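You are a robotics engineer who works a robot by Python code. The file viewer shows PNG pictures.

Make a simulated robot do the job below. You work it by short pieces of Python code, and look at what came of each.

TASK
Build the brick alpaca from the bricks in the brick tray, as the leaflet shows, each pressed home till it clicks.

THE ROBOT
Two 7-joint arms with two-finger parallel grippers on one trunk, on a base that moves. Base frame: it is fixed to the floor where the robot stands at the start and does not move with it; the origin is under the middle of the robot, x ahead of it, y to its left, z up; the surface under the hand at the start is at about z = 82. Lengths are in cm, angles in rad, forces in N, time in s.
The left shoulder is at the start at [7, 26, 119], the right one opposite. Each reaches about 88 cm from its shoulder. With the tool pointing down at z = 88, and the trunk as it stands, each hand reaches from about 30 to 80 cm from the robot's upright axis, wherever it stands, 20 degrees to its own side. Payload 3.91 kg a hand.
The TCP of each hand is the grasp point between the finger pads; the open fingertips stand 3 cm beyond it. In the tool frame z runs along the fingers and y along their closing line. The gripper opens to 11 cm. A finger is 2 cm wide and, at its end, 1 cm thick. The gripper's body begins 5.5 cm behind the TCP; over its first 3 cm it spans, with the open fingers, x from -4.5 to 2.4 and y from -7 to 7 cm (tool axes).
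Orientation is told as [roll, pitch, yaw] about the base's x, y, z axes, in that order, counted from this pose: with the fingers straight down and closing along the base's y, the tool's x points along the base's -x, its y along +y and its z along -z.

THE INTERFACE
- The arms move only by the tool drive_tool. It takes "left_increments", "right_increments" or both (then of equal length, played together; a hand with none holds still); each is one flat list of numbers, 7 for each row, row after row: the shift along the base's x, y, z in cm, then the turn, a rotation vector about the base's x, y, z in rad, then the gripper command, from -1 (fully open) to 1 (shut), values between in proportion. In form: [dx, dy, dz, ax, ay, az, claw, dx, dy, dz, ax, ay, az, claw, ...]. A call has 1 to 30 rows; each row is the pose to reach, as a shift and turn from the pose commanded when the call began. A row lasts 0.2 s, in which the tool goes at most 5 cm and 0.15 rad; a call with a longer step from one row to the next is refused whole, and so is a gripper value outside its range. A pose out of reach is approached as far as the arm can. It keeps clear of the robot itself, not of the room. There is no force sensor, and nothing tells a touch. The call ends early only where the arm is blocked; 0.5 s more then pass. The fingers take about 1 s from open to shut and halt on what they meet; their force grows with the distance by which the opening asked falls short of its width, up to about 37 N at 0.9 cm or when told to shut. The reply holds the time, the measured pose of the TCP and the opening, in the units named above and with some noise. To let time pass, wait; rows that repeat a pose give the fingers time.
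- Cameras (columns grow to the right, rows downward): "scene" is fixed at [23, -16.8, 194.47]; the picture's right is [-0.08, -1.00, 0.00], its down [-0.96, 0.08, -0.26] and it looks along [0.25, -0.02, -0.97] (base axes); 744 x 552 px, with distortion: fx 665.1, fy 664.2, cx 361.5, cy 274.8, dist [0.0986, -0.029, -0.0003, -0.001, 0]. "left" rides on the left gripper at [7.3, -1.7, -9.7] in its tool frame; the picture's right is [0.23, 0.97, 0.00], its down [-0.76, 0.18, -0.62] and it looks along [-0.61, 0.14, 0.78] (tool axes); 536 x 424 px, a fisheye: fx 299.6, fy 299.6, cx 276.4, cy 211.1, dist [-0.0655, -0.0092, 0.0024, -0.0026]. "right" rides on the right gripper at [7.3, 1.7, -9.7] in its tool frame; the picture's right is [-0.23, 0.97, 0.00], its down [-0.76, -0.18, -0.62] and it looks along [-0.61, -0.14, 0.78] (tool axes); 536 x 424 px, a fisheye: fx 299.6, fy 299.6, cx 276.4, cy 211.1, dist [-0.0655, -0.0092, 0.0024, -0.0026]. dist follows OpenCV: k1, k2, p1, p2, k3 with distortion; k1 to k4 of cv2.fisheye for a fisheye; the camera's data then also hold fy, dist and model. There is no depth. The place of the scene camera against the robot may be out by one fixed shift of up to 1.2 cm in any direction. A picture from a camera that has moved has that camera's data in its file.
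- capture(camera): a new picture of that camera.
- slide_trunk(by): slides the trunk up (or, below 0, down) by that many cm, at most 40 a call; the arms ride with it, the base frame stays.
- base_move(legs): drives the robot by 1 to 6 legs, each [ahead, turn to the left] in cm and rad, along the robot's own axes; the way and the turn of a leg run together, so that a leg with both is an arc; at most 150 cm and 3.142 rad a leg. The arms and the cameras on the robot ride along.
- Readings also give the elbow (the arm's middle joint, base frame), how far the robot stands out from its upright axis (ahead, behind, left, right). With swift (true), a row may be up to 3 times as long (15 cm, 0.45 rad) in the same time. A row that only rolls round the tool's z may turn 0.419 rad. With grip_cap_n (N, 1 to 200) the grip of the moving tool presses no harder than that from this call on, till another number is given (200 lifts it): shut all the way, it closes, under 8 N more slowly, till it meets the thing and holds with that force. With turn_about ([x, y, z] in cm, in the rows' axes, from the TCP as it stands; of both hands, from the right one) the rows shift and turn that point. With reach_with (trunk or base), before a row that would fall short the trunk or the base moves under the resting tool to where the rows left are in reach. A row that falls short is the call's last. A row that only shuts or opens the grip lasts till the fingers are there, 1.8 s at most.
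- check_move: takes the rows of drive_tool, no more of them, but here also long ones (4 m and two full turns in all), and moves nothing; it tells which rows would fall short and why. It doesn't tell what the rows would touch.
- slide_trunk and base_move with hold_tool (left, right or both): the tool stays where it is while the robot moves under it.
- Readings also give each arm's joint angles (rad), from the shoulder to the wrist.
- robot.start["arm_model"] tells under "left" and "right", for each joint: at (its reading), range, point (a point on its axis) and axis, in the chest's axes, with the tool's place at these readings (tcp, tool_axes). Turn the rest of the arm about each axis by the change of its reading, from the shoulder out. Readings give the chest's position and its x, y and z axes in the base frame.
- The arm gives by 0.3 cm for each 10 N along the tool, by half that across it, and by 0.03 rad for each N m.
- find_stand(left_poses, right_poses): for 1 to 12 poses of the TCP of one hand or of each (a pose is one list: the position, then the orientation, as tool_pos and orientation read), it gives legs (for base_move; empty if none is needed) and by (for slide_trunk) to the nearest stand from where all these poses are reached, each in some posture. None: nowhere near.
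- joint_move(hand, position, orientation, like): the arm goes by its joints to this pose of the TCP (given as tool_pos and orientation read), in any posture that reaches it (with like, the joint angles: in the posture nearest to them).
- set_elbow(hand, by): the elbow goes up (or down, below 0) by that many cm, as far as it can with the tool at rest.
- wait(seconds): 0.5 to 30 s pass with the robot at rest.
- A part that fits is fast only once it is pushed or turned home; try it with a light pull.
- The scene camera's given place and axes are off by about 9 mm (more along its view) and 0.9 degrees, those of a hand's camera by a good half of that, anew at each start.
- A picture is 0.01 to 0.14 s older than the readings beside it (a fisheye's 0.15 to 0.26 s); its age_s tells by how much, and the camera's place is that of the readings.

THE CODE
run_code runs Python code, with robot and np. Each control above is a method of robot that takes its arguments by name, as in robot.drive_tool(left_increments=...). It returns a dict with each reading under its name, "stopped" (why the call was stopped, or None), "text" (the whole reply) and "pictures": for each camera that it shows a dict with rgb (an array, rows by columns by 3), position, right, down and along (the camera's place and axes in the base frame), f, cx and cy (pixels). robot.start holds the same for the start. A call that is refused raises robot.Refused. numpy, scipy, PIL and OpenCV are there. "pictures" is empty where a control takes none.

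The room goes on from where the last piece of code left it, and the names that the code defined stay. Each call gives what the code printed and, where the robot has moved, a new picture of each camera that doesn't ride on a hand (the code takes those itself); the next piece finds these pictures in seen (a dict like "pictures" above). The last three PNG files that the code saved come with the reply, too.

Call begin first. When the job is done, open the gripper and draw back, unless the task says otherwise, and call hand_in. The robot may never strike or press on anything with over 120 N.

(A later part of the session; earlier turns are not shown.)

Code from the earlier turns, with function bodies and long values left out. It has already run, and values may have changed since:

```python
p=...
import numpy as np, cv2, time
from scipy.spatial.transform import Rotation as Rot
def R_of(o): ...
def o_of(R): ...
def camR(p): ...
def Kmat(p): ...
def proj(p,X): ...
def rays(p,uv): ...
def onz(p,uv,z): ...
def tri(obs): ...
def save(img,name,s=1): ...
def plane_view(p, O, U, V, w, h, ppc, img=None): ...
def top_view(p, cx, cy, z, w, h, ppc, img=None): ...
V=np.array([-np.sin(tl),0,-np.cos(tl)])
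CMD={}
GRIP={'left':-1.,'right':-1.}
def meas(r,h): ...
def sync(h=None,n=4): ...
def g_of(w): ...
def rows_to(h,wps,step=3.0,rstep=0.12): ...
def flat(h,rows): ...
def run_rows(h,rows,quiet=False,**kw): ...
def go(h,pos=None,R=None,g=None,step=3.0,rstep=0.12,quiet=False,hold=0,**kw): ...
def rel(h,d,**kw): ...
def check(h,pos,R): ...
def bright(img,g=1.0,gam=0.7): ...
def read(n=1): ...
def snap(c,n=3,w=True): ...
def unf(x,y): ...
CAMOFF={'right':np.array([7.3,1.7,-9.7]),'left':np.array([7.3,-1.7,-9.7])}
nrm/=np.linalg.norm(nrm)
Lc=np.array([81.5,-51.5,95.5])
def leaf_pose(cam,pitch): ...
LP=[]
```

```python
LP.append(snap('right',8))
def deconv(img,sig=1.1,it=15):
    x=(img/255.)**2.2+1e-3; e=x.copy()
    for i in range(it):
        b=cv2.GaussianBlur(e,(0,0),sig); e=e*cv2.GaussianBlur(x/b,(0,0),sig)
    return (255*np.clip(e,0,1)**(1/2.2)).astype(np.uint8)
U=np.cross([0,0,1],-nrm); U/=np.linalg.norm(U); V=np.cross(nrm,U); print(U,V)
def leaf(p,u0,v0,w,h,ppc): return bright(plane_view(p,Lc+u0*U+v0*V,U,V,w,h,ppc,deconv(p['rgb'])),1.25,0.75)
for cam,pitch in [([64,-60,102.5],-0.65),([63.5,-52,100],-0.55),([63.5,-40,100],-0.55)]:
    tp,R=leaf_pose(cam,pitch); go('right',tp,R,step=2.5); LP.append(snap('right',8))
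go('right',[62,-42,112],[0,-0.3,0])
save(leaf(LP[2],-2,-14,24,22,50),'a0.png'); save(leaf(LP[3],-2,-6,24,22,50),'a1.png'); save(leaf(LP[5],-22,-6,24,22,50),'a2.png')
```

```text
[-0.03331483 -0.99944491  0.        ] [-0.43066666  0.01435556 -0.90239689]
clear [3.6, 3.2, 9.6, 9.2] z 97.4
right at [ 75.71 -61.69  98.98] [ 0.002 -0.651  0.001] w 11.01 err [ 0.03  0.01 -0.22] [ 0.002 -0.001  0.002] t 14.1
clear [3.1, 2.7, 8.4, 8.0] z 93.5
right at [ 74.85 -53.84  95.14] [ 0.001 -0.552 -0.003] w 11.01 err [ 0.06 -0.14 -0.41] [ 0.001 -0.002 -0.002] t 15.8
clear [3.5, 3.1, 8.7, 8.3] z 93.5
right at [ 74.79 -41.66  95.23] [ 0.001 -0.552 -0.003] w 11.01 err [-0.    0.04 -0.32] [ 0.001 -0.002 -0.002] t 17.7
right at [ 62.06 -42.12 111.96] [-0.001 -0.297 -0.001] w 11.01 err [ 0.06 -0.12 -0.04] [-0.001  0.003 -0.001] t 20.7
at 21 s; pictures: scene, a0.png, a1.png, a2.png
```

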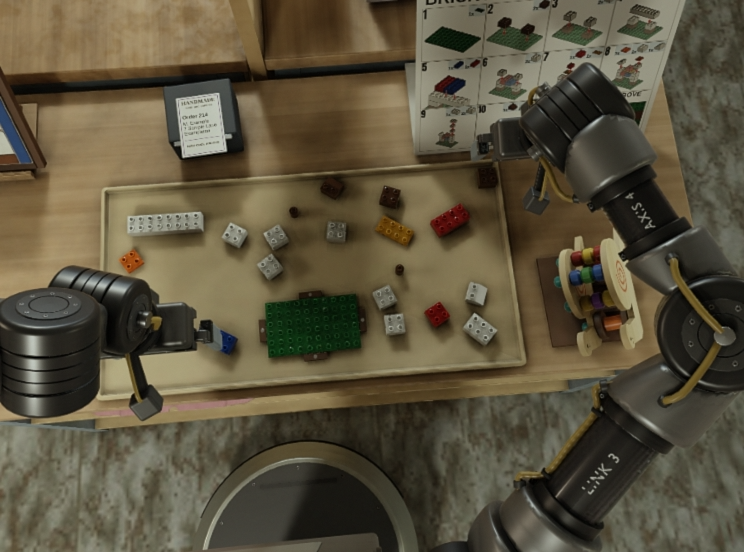

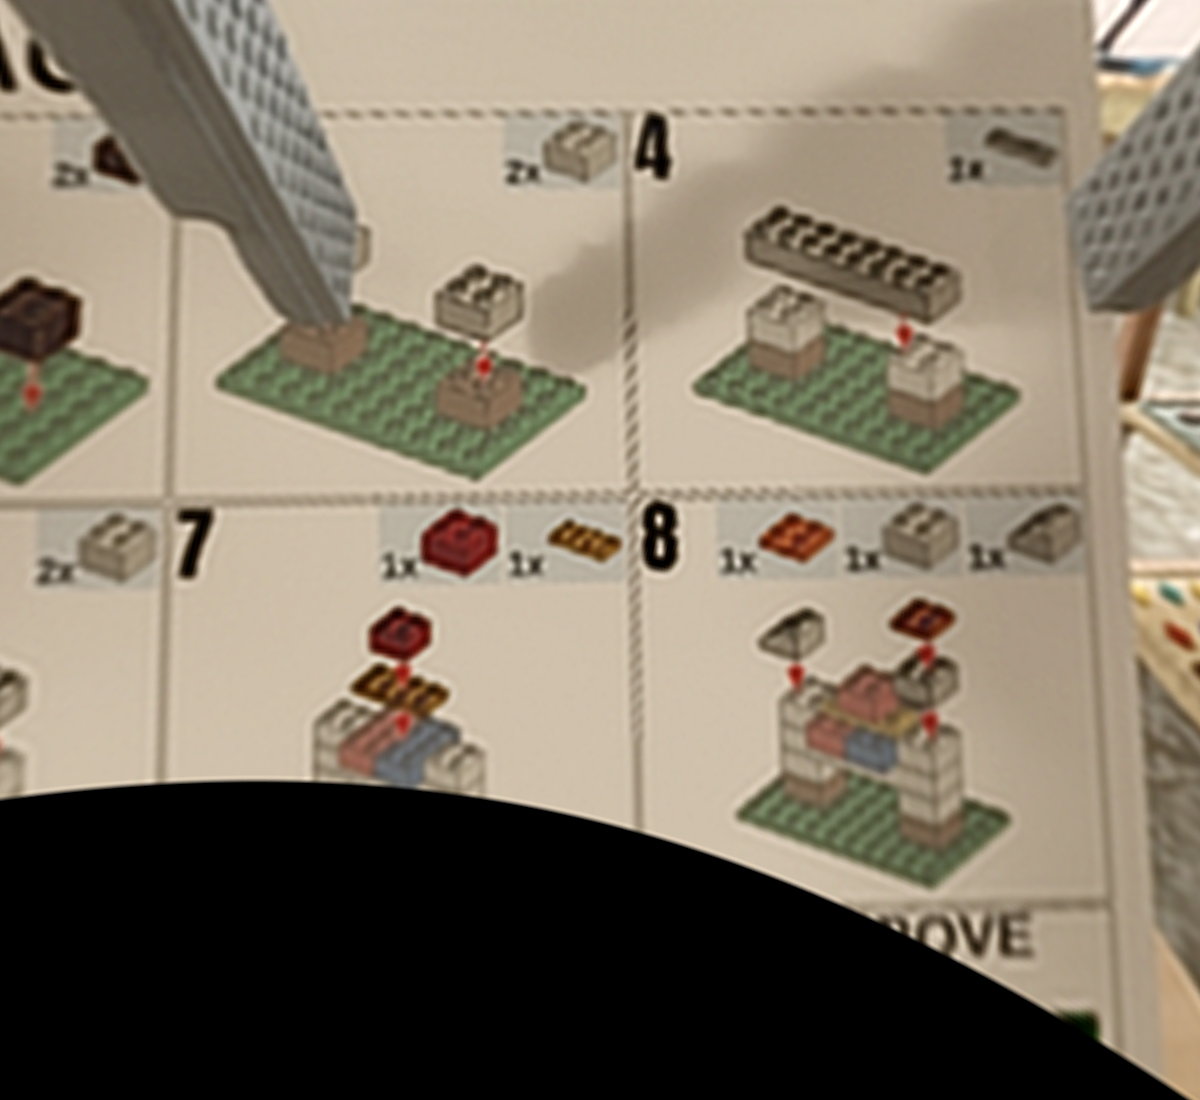

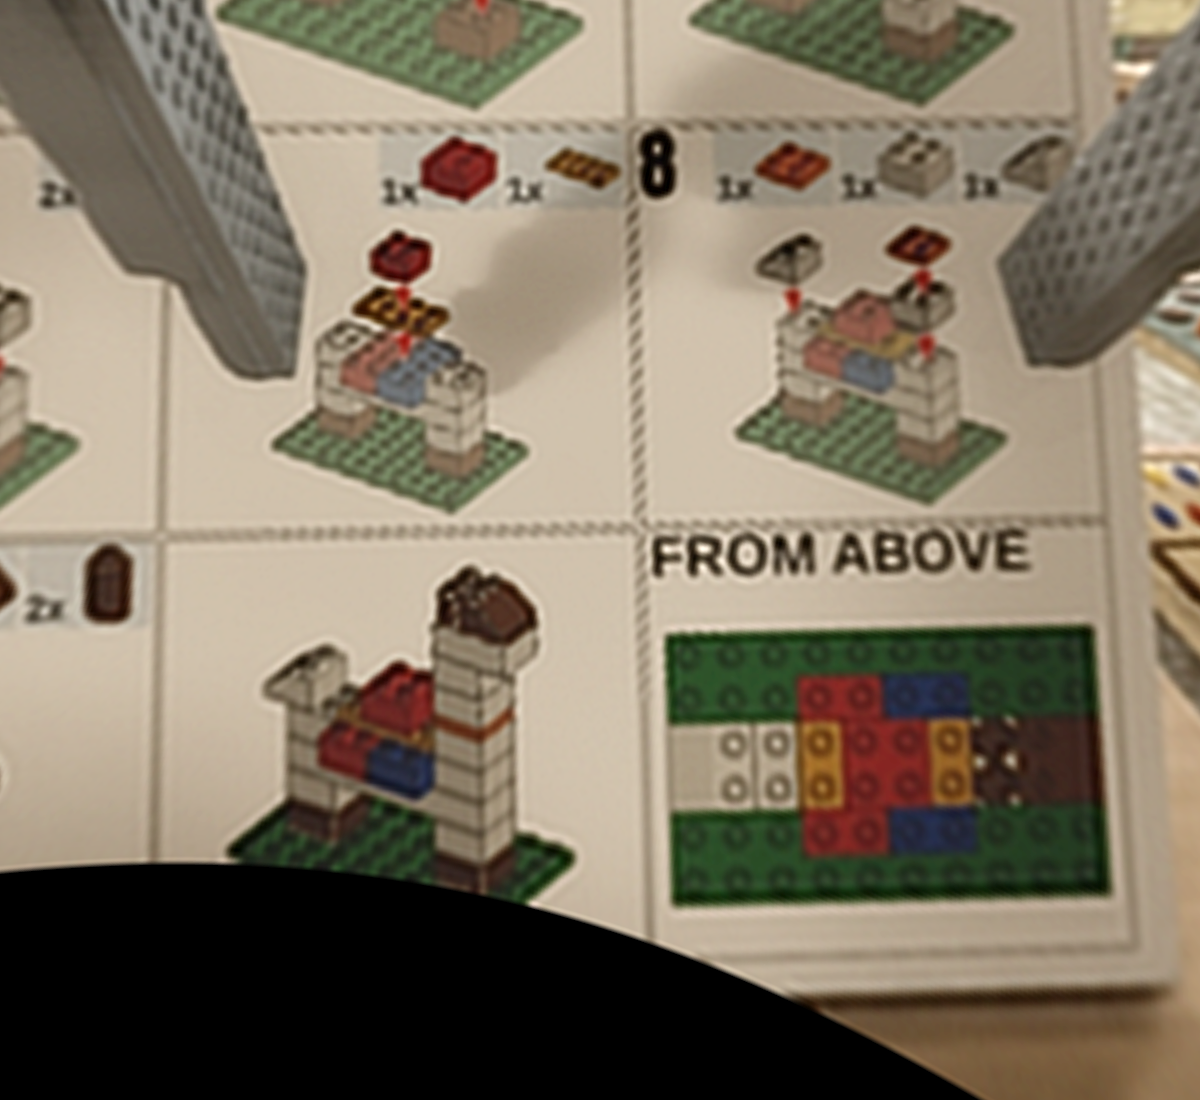

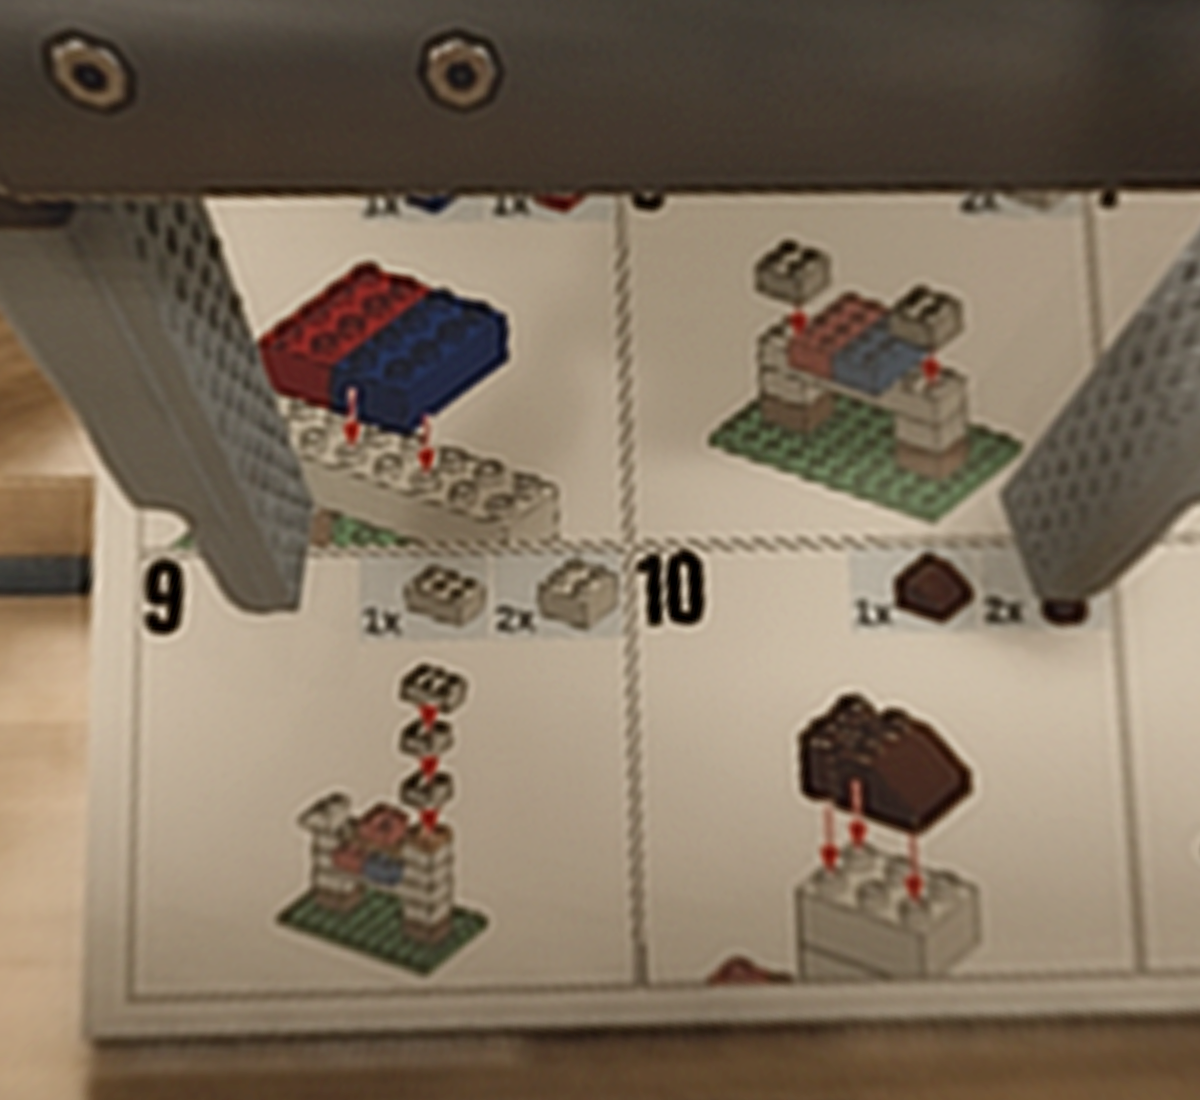

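```python
save(leaf(LP[4],-11,3.5,22,12,65),'a0.png'); save(leaf(LP[0],-20,-13,22,18,60),'a1.png'); save(leaf(LP[1],-10,-13,22,14,65),'a2.png')
```

```text
at 21 s; pictures: a0.png, a1.png, a2.png
```

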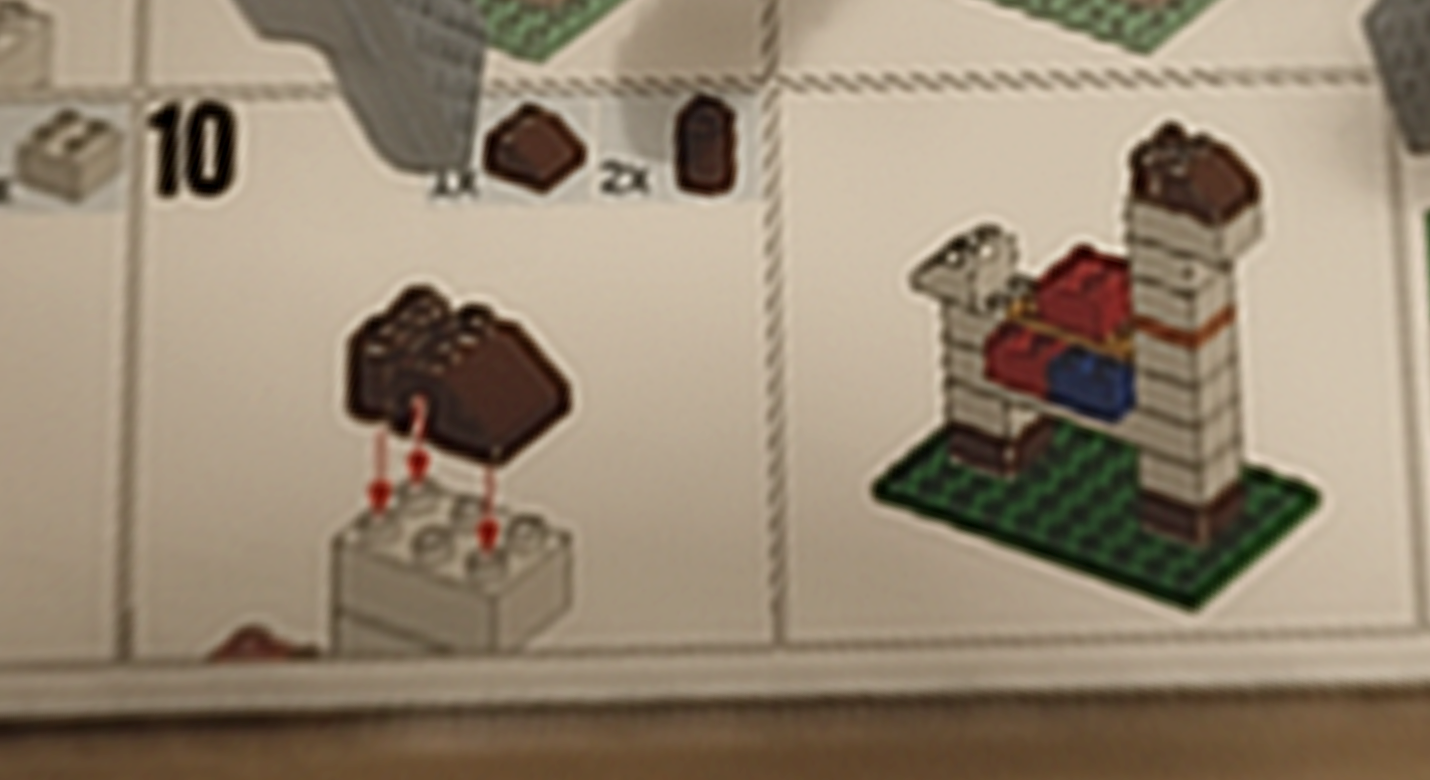

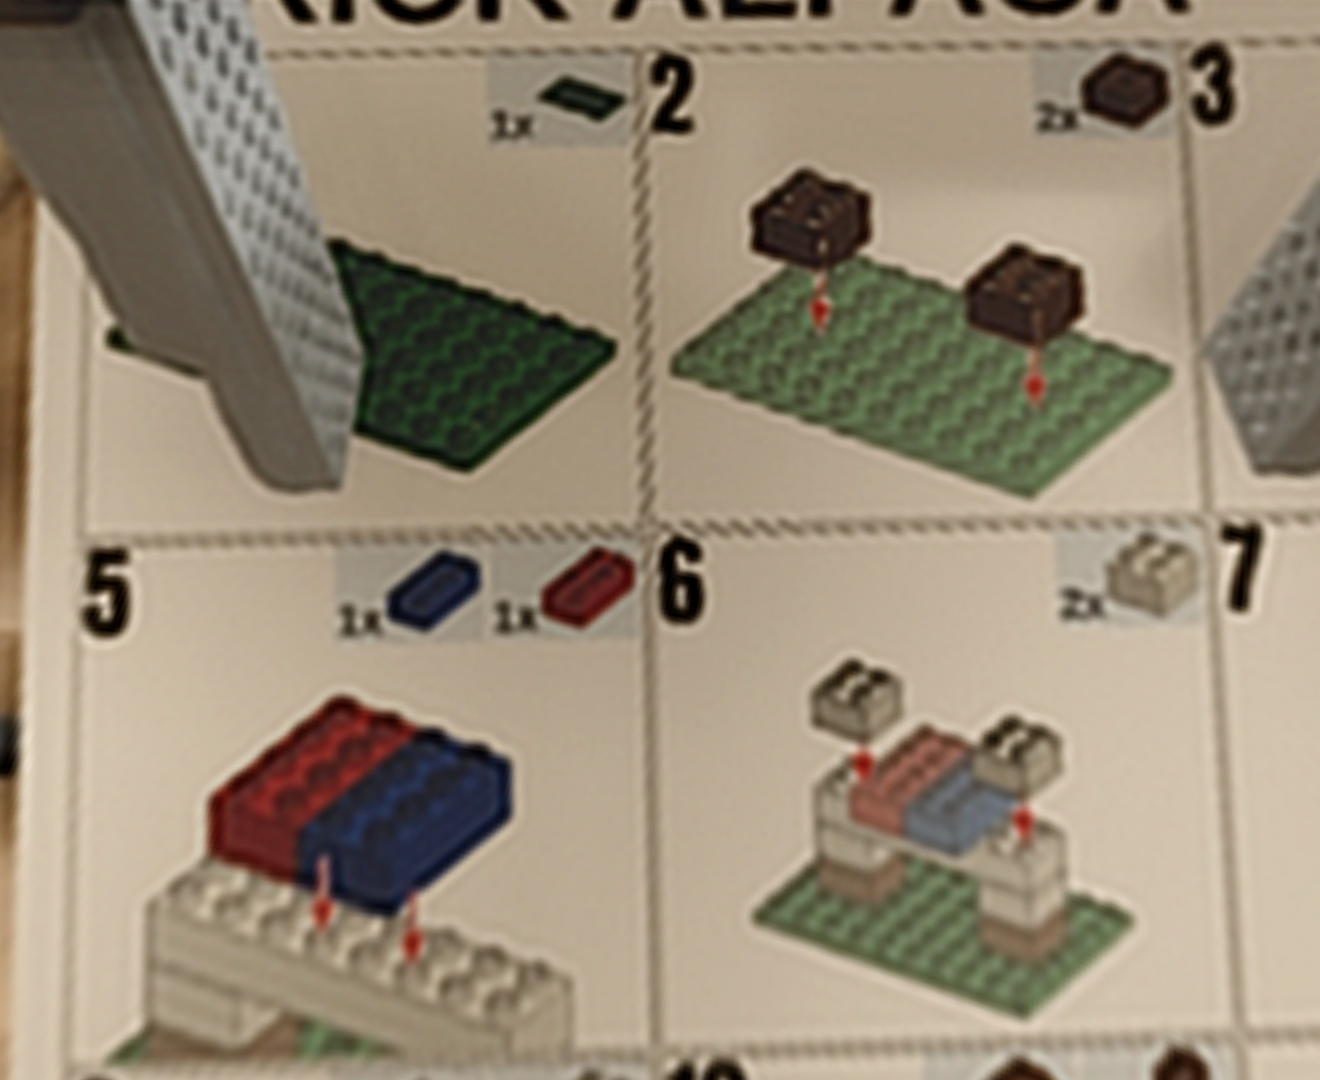

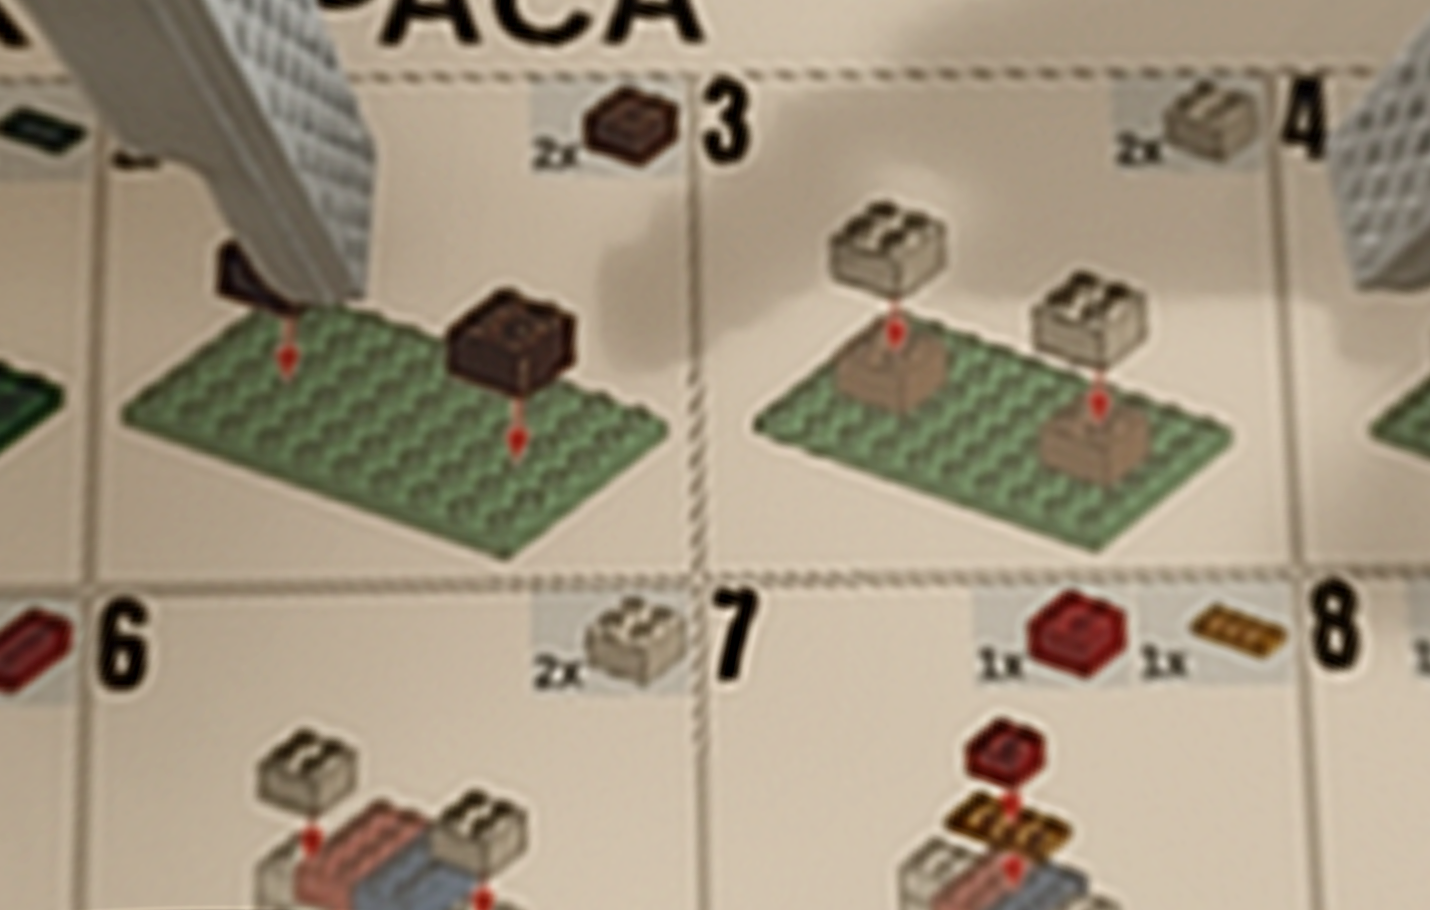

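```python
go('left',[40,32,112],[0,0,-0.6])
go('right',[48,-25,108],[0,0,0.8])
go('right',[44,-10,93],[0,0,np.pi/2])
print(read()['text'])
p=snap('right',4); save(bright(p['rgb'],1.3),'a0.png',2)
```

```text
STOP None err [ -1.26 -17.61   3.33] [0.001 0.001 0.417]
t: 22.1
left_tool_pos: [38.74, 14.39, 115.33]
left_orientation: [0.001, 0.001, -0.183]
left_width: 11.02
left_joint angles: [2.857, 0.112, -2.559, 2.206, -0.335, 0.728, -3.007]
left_elbow: [20.1, 28.61, 154.56]
left hand out of reach, approached as far as the arm can: row 3 (row 3: joint 3, 7 at its end (1 is at the shoulder); short by 0.5 cm and 0.017 rad)
right_tool_pos: [62.07, -42.14, 111.96]
right_orientation: [0.001, -0.297, -0.001]
right_width: 11.01
right_joint angles: [2.218, 0.745, -2.124, 1.414, -1.302, 0.298, 2.211]
right_elbow: [31.28, -49.39, 135.52]
left joints allow a turn about the tool's z of: [0.0, -5.934]
trunk travel left (down, up): [-70.0, 24.0]
robot x, y, heading: [-0.18, -0.16, 0.005]
stands out: [64.6, 28.4, 36.0, 57.9]
chest position: [0.02, -0.09, 118.98]
chest axes: [[1.0, 0.0001, -0.0005], [-0.0001, 1.0, 0.0004], [0.0005, -0.0004, 1.0]]
Traceback (most recent call last):
  File "code14", line 2, in <module>
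    go('left',[40,32,112],[0,0,-0.6])
    ~~^^^^^^^^^^^^^^^^^^^^^^^^^^^^^^^
RuntimeError: move stopped
at 23 s; pictures: scene
```

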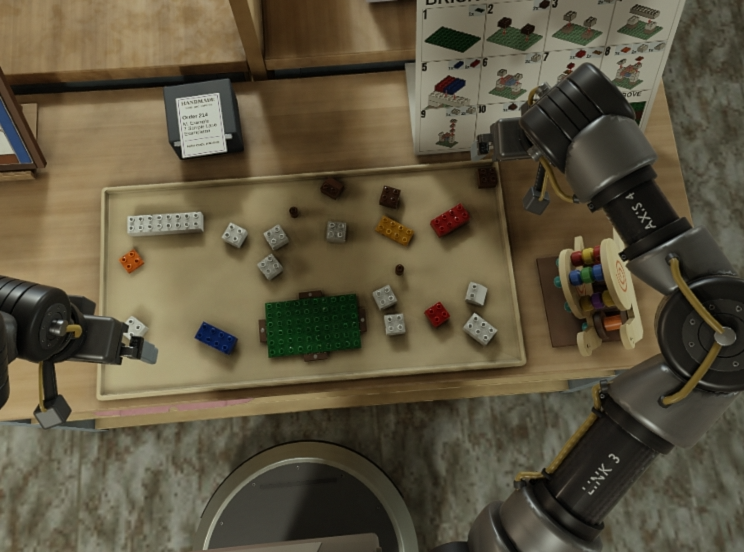

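```python
src = r'''
def chk_rows(h,rows):
    if len(rows)>30:
        idx=np.unique(np.linspace(0,len(rows)-1,30).round().astype(int)); rows=[rows[i] for i in idx]
    return robot.check_move(**{h+'_increments':flat(h,rows)})['text']
def go(h,pos=None,R=None,g=None,step=3.0,rstep=0.12,quiet=False,hold=0,chk=True,**kw):
    pos=CMD[h][0] if pos is None else np.array(pos,float)
    R=CMD[h][1] if R is None else (R_of(R) if np.ndim(R)==1 else R)
    g=GRIP[h] if g is None else g
    rows=rows_to(h,[(pos,R,g)],step,rstep)
    if chk and len(rows)>1:
        t=chk_rows(h,rows)
        if 'every row is in reach' not in t: print(t); raise RuntimeError('not in reach; nothing moved')
    rows+=[rows[-1]]*hold
    return run_rows(h,rows,quiet,**kw)
def Y(a): return R_of([0,0,a])
'''
open('/workdir/h2.py','a').write(src); exec(src)
go('left',[45,34,110],[0,0,0.8])
go('right',[48,-25,108],[0,0,0.8])
go('right',[44,-10,93],[0,0,np.pi/2])
print(read()['text'])
p=snap('right',4); save(bright(p['rgb'],1.3),'a0.png',2)
```

```text
left at [ 45.07  33.83 110.13] [ 0.004 -0.002  0.796] w 11.02 err [ 0.07 -0.17  0.13] [ 0.004  0.001 -0.004] t 24.9
right at [ 48.03 -25.05 107.87] [ 0.    -0.002  0.799] w 11.01 err [ 0.03 -0.05 -0.13] [ 0.001 -0.001 -0.001] t 27.8
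right at [44.   -9.99 93.11] [ 0.003 -0.002  1.573] w 11.01 err [0.   0.01 0.11] [0.002 0.003 0.002] t 30.0
t: 30.5
left_tool_pos: [44.88, 33.91, 110.17]
left_orientation: [0.002, -0.001, 0.796]
left_width: 11.02
left_joint angles: [2.595, 0.644, -2.536, 2.072, -1.018, 0.564, -2.721]
left_elbow: [25.45, 47.35, 144.36]
right_tool_pos: [44.0, -9.98, 93.1]
right_orientation: [0.005, -0.002, 1.574]
right_width: 11.01
right_joint angles: [1.92, 0.204, -2.051, 2.035, -1.058, 0.138, 1.778]
right_elbow: [42.81, -30.9, 130.5]
trunk travel left (down, up): [-70.0, 24.0]
robot x, y, heading: [-0.18, -0.16, 0.005]
stands out: [51.0, 28.4, 55.4, 38.4]
chest position: [-0.0, -0.05, 118.96]
chest axes: [[1.0, 0.0, -0.0001], [0.0, 1.0, -0.0001], [0.0001, 0.0001, 1.0]]
at 31 s; pictures: scene, a0.png
```

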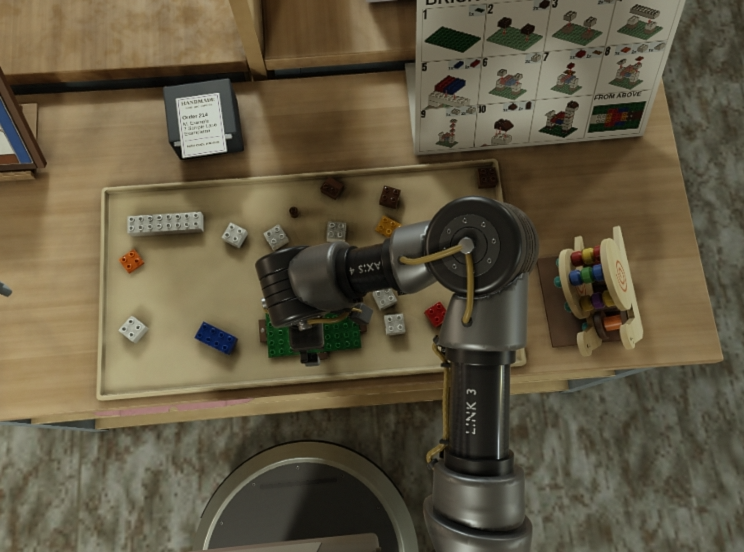

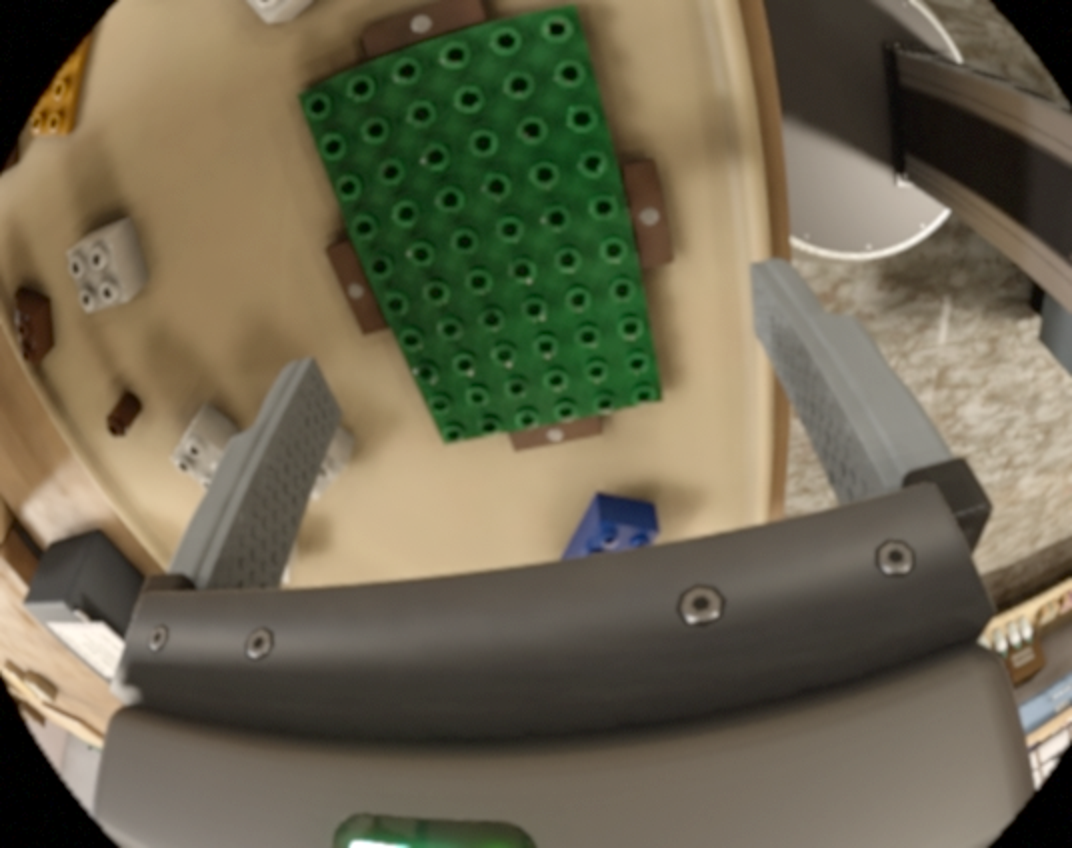

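```python
CAL={'right':[p],'left':[]}
PC=np.array([44.1,-10.3,83.0])
def cal_pose(yaw,z,off=(0,0),tilt=(0,0)):
    R=Y(yaw)@Rot.from_euler('xy',tilt).as_matrix()
    # keep the plate centre a little above the middle of the picture
    cam=R@CAMOFF['right']; d=R@np.array([-0.42,-0.1,0.9])
    t=(PC[2]-(z+cam[2]))/d[2]; pos=PC-d*t-cam; pos[:2]+=off; pos[2]=z
    return pos,R
cal_list=[(1.57,89.5,(0,2),(0,0)),(1.57,89.5,(0,-3),(0,0)),(1.57,98,(2,0),(0,0)),(0.8,92,(0,0),(0,0)),(0.0,91,(0,0),(0,0)),(0.5,94,(0,0),(0.25,0)),(1.3,94,(0,0),(0,0.25)),(1.8,94,(0,0),(-0.25,0)),(2.3,91,(0,0),(0,0)),(2.6,94,(0,0),(0,-0.25)),(3.14,91,(0,0),(0,0)),(3.9,92,(0,0),(0,0)),(3.0,98,(0,0),(0,0.2))]
for c in cal_list:
    pos,R=cal_pose(*c)
    try:
        go('right',pos,R); CAL['right'].append(snap('right',3))
    except RuntimeError as e: print('skip',c,e)
ims=[cv2.resize(bright(q['rgb'],1.3),(357,282)) for q in CAL['right']]
while len(ims)%4: ims.append(ims[0]*0)
save(np.vstack([np.hstack(ims[i:i+4]) for i in range(0,len(ims),4)]),'a0.png')
```

```text
right at [44.12 -8.66 89.61] [0.007 0.    1.574] w 11.01 err [ 0.12 -0.1   0.11] [-0.     0.007  0.004] t 31.9
right at [ 44.16 -13.58  89.59] [ 0.005 -0.004  1.574] w 11.01 err [ 0.16 -0.02  0.09] [0.004 0.005 0.004] t 33.2
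right at [ 45.22 -14.34  98.09] [ 0.005 -0.002  1.574] w 11.01 err [0.17 0.19 0.09] [0.002 0.005 0.004] t 34.8
right at [ 43.04 -11.05  91.96] [-0.002  0.003  0.795] w 11.01 err [ 0.2   0.01 -0.04] [-0.004  0.001 -0.005] t 37.3
right hand would fall short: row 5, 6, 7 (row 5: joint 5, 7 at its end (1 is at the shoulder); short by 0.1 cm and 0.07 rad; another posture of the arm reaches the last pose; with reach_with the robot looks for a place from which the rows are in reach)
skip (0.0, 91, (0, 0), (0, 0)) not in reach; nothing moved
right hand would fall short: row 4 (row 4: joint 5, 7 at its end (1 is at the shoulder); short by 0.9 cm and 0.087 rad; the last pose is in reach with the trunk moved by 15.0 cm; with reach_with the robot looks for a place from which the rows are in reach)
skip (0.5, 94, (0, 0), (0.25, 0)) not in reach; nothing moved
right at [43.87 -9.77 93.9 ] [0.002 0.252 1.3  ] w 11.01 err [ 0.2  -0.09 -0.1 ] [-0.001  0.002 -0.   ] t 39.3
right at [ 47.07 -12.22  93.66] [ 0.248 -0.003  1.801] w 11.01 err [ 0.3  -0.03 -0.34] [ 0.003 -0.001  0.001] t 41.2
right at [ 44.6  -11.06  90.86] [2.000e-03 1.000e-03 2.302e+00] w 11.01 err [ 0.06  0.13 -0.14] [-0.002  0.001  0.002] t 43.2
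right at [ 48.66 -13.89  93.8 ] [ 0.    -0.251  2.603] w 11.01 err [-0.01  0.   -0.2 ] [0.001 0.001 0.003] t 45.2
right at [ 45.2  -10.56  90.83] [ 4.000e-03 -2.000e-03  3.136e+00] w 11.01 err [ 0.14  0.01 -0.17] [-0.004  0.002 -0.004] t 47.3
right at [45.44 -9.59 92.07] [ 1.000e-03 -5.000e-03 -2.381e+00] w 11.01 err [0.04 0.   0.07] [-0.004  0.003  0.002] t 49.7
right at [ 45.02 -11.38  97.81] [-1.000e-03  1.990e-01  2.997e+00] w 11.01 err [ 0.04  0.04 -0.19] [ 0.001  0.001 -0.003] t 52.2
at 53 s; pictures: scene, a0.png
```

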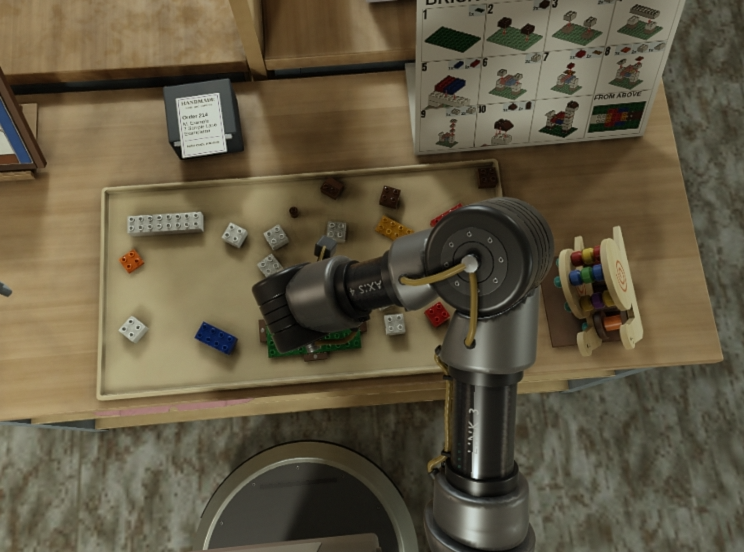

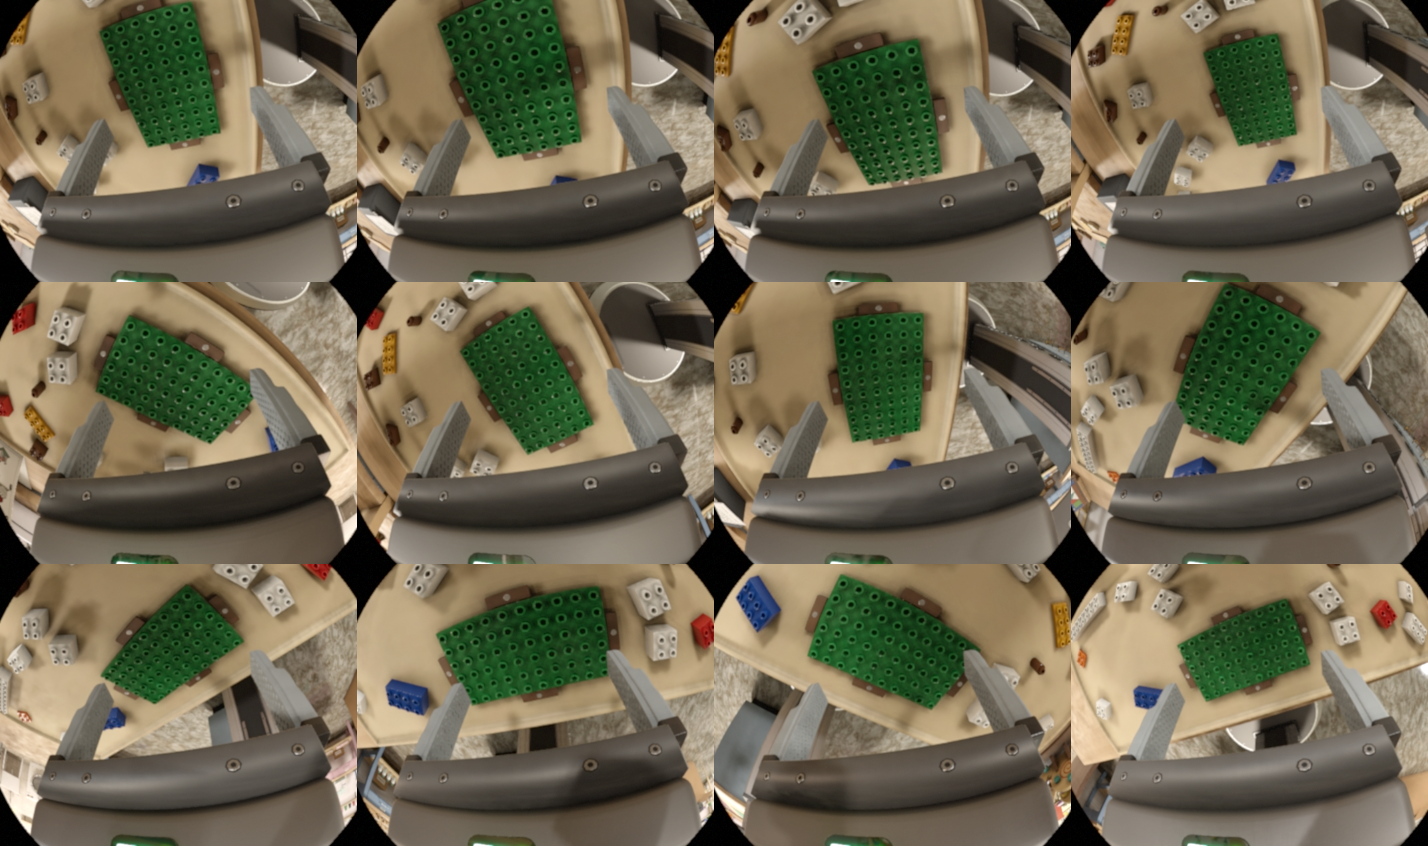

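```python
import pickle
pickle.dump(CAL,open('/workdir/cal.pkl','wb'))
ims=[bright(top_view(q,44.1,-10.3,83.0,20,14,22),1.5) for q in CAL['right']]
save(np.vstack([np.hstack(ims[i:i+3]) for i in range(0,len(ims),3)]),'a0.png')
save(bright(CAL['right'][1]['rgb'][0:240,140:380],2.0,0.8),'a1.png',5)
for q in CAL['right'][:4]:
    print((q['tR'].T@(q['position']-q['tp'])).round(3),(q['tR'].T@camR(q)).round(4).tolist())
```

```text
[ 7.166  1.611 -9.656] [[-0.2288, -0.7611, -0.607], [0.9735, -0.1789, -0.1427], [-0.0001, -0.6236, 0.7818]]
[ 7.065  1.791 -9.792] [[-0.2291, -0.7616, -0.6063], [0.9734, -0.178, -0.1443], [0.0021, -0.6232, 0.782]]
[ 7.165  1.782 -9.736] [[-0.2282, -0.7613, -0.607], [0.9736, -0.1775, -0.1435], [0.0014, -0.6238, 0.7817]]
[ 7.255  1.762 -9.676] [[-0.2281, -0.7617, -0.6065], [0.9737, -0.178, -0.1428], [0.0007, -0.623, 0.7822]]
at 53 s; pictures: a0.png, a1.png
```

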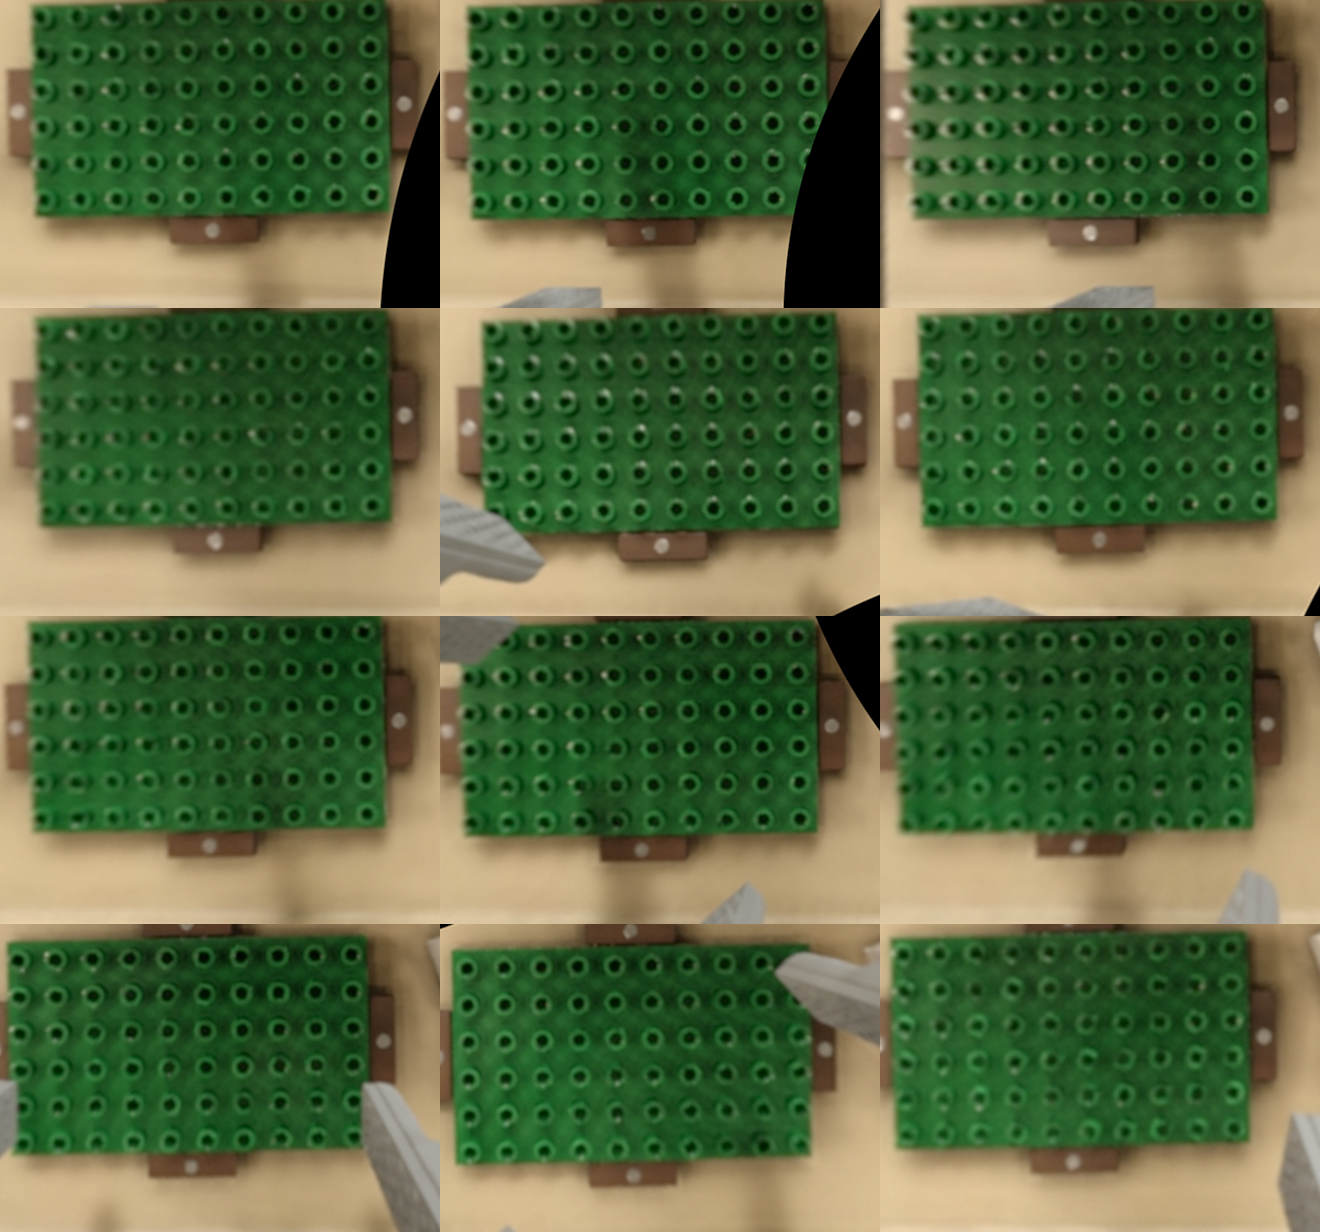

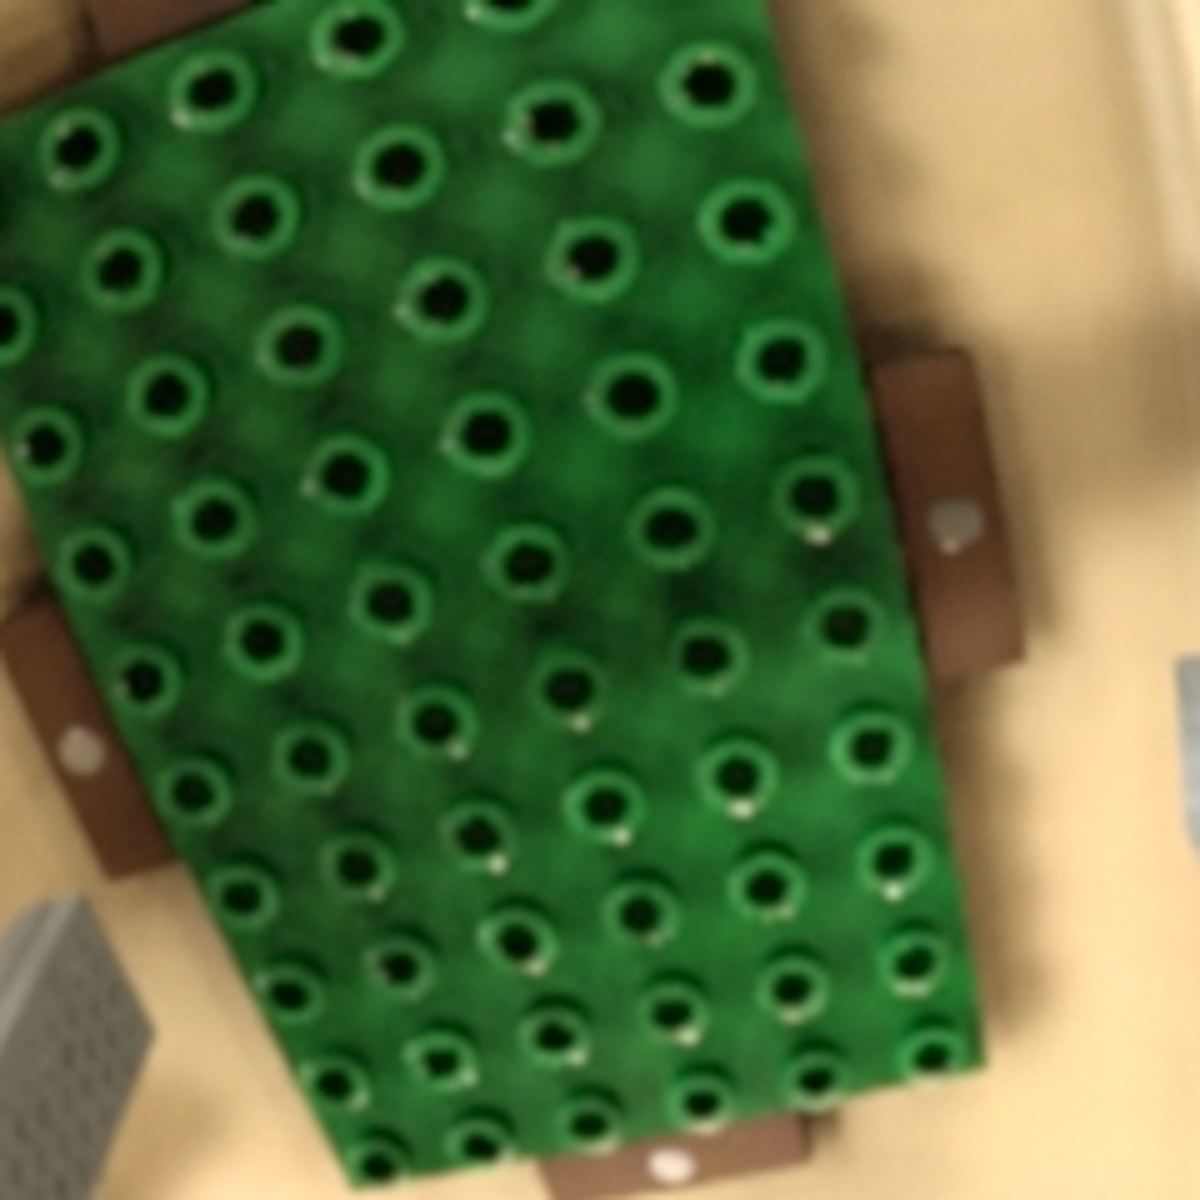

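```python
src = r'''
from scipy.optimize import least_squares
from scipy.ndimage import map_coordinates, gaussian_filter
PITCH=1.6
def T_of(R,t):
    T=np.eye(4); T[:3,:3]=R; T[:3,3]=t; return T
def T6(x): return T_of(Rot.from_rotvec(x[3:6]).as_matrix(),x[:3])
def x6(T): return np.r_[T[:3,3],Rot.from_matrix(T[:3,:3]).as_rotvec()]
inv=np.linalg.inv
def Tcam(p): 
    return T_of(Rot.from_matrix(camR(p)).as_matrix(),p['position'])
def withT(p,T):
    q=dict(p); q['position']=T[:3,3].copy(); q['right'],q['down'],q['along']=T[:3,0].copy(),T[:3,1].copy(),T[:3,2].copy(); return q
def app(T,X): return np.atleast_2d(X)@T[:3,:3].T+T[:3,3]
def Tz(x,y,z,a): return T_of(Rot.from_euler('z',a).as_matrix(),[x,y,z])
def samp(img,uv): return map_coordinates(img,[uv[:,1],uv[:,0]],order=1,mode='constant',cval=np.nan)
_g=np.arange(-0.6,0.601,0.03); GX,GY=[a.ravel() for a in np.meshgrid(_g,_g)]; GR=np.hypot(GX,GY)
def hole_centre(q,gray,X,R=np.eye(3),it=5):
    # q: camera in the frame of X; returns refined centre (on the plane through X) and contrast
    X=np.array(X,float); con=0
    for k in range(it):
        pts=X+np.outer(GX,R[:,0])+np.outer(GY,R[:,1]); v=samp(gray,proj(q,pts))
        if np.isnan(v[GR<0.5]).any(): return None,0
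        ring=np.median(v[(GR>0.33)&(GR<0.44)]); lo=np.min(v[GR<0.35]); con=(ring-lo)/max(ring,1)
        w=np.clip(lo+0.65*(ring-lo)-np.nan_to_num(v,nan=255),0,None)*(GR<0.42)
        if w.sum()<=0: return None,0
        X=X+(w@GX)/w.sum()*R[:,0]+(w@GY)/w.sum()*R[:,1]
    return X,con
# plate frame: origin at the middle of the stud tops, axes about like the base's
PST=np.array([[(j-2.5)*PITCH,(4.5-i)*PITCH,0] for i in range(10) for j in range(6)])
def pnp(p,T,X,uv,loss='soft_l1'):
    f=lambda x:(proj(withT(p,T@T6(x)),X)-uv).ravel()
    s=least_squares(f,np.zeros(6),loss=loss,f_scale=0.3); return T@T6(s.x),s.fun.reshape(-1,2)
def plate_pose(p,Tpc,search=1.6,sel=None):
    rgb=p['rgb'].astype(float); gray=rgb[...,1]
    green=((rgb[...,1]>1.25*rgb[...,0])&(rgb[...,1]>1.25*rgb[...,2])).astype(float)
    if search>0:
        q=withT(p,Tpc); ppc=10
        m=top_view(q,0,0,-0.3,24,18,ppc,green.astype(np.float32))
        t=np.zeros((96,160),np.float32)+1; r=cv2.matchTemplate(m-0.5,t,cv2.TM_CCORR); iy,ix=np.unravel_index(r.argmax(),r.shape)
        Tpc=Tz((iy-42)/ppc,(ix-40)/ppc,0,0)@Tpc
    P=PST if sel is None else PST[sel]
    for k in range(3):
        q=withT(p,Tpc); Xs=[];uv=[]
        for X in P:
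            Xc,con=hole_centre(q,gray,X)
            if Xc is None or con<0.35 or np.linalg.norm(Xc-X)>(0.45 if k==0 else 0.15): continue
            if np.nanmean(samp(green,proj(q,X+0.42*np.c_[np.cos(np.arange(12)*.5236),np.sin(np.arange(12)*.5236),np.zeros(12)])))<0.6: continue
            Xs.append(X); uv.append(proj(q,Xc)[0])
        Xs=np.array(Xs); uv=np.array(uv); Tpc,res=pnp(p,Tpc,Xs,uv)
    return Tpc,Xs,uv,res
'''
open('/workdir/h3.py','w').write(src); exec(src)
TP0=Tz(46,-10.7,82.8,0.012)
for q in CAL['right']:
    T,Xs,uv,res=plate_pose(q,inv(TP0)@Tcam(q)); q['Tpc']=T; q['Xs']=Xs; q['uv']=uv
    print(len(Xs),res.std().round(3),x6(Tcam(q)@inv(T)).round(3))
```

```text
60 0.211 [ 4.6129e+01 -9.9700e+00  8.3792e+01 -1.0000e-02 -8.0000e-03  1.7000e-02]
57 0.157 [ 4.6024e+01 -9.8170e+00  8.3805e+01 -1.2000e-02 -9.0000e-03  1.7000e-02]
55 0.203 [ 4.6040e+01 -9.9290e+00  8.3776e+01 -1.4000e-02 -9.0000e-03  1.8000e-02]
52 0.222 [ 4.6026e+01 -1.0053e+01  8.3675e+01 -6.0000e-03 -9.0000e-03  1.8000e-02]
34 0.622 [ 4.5671e+01 -1.0359e+01  8.3544e+01 -6.7000e-02  2.8000e-02  1.8000e-02]
60 0.236 [ 4.6042e+01 -1.0212e+01  8.3813e+01 -1.2000e-02 -9.0000e-03  1.9000e-02]
60 0.269 [ 4.6207e+01 -9.7880e+00  8.3696e+01 -1.2000e-02 -1.0000e-02  1.9000e-02]
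37 0.643 [ 4.596e+01 -9.438e+00  8.339e+01 -6.500e-02  9.000e-03  2.300e-02]
59 0.288 [ 4.6152e+01 -9.2430e+00  8.3658e+01  3.0000e-03 -1.4000e-02  1.4000e-02]
60 0.182 [ 4.5719e+01 -8.9660e+00  8.3808e+01  6.0000e-03 -1.6000e-02  1.7000e-02]
58 0.168 [ 4.5345e+01 -8.9910e+00  8.3797e+01  7.0000e-03 -6.0000e-03  1.8000e-02]
60 0.455 [ 4.5849e+01 -9.0470e+00  8.3686e+01  1.2000e-02 -7.0000e-03  2.0000e-02]
at 53 s; pictures: none, as the robot has not moved
```

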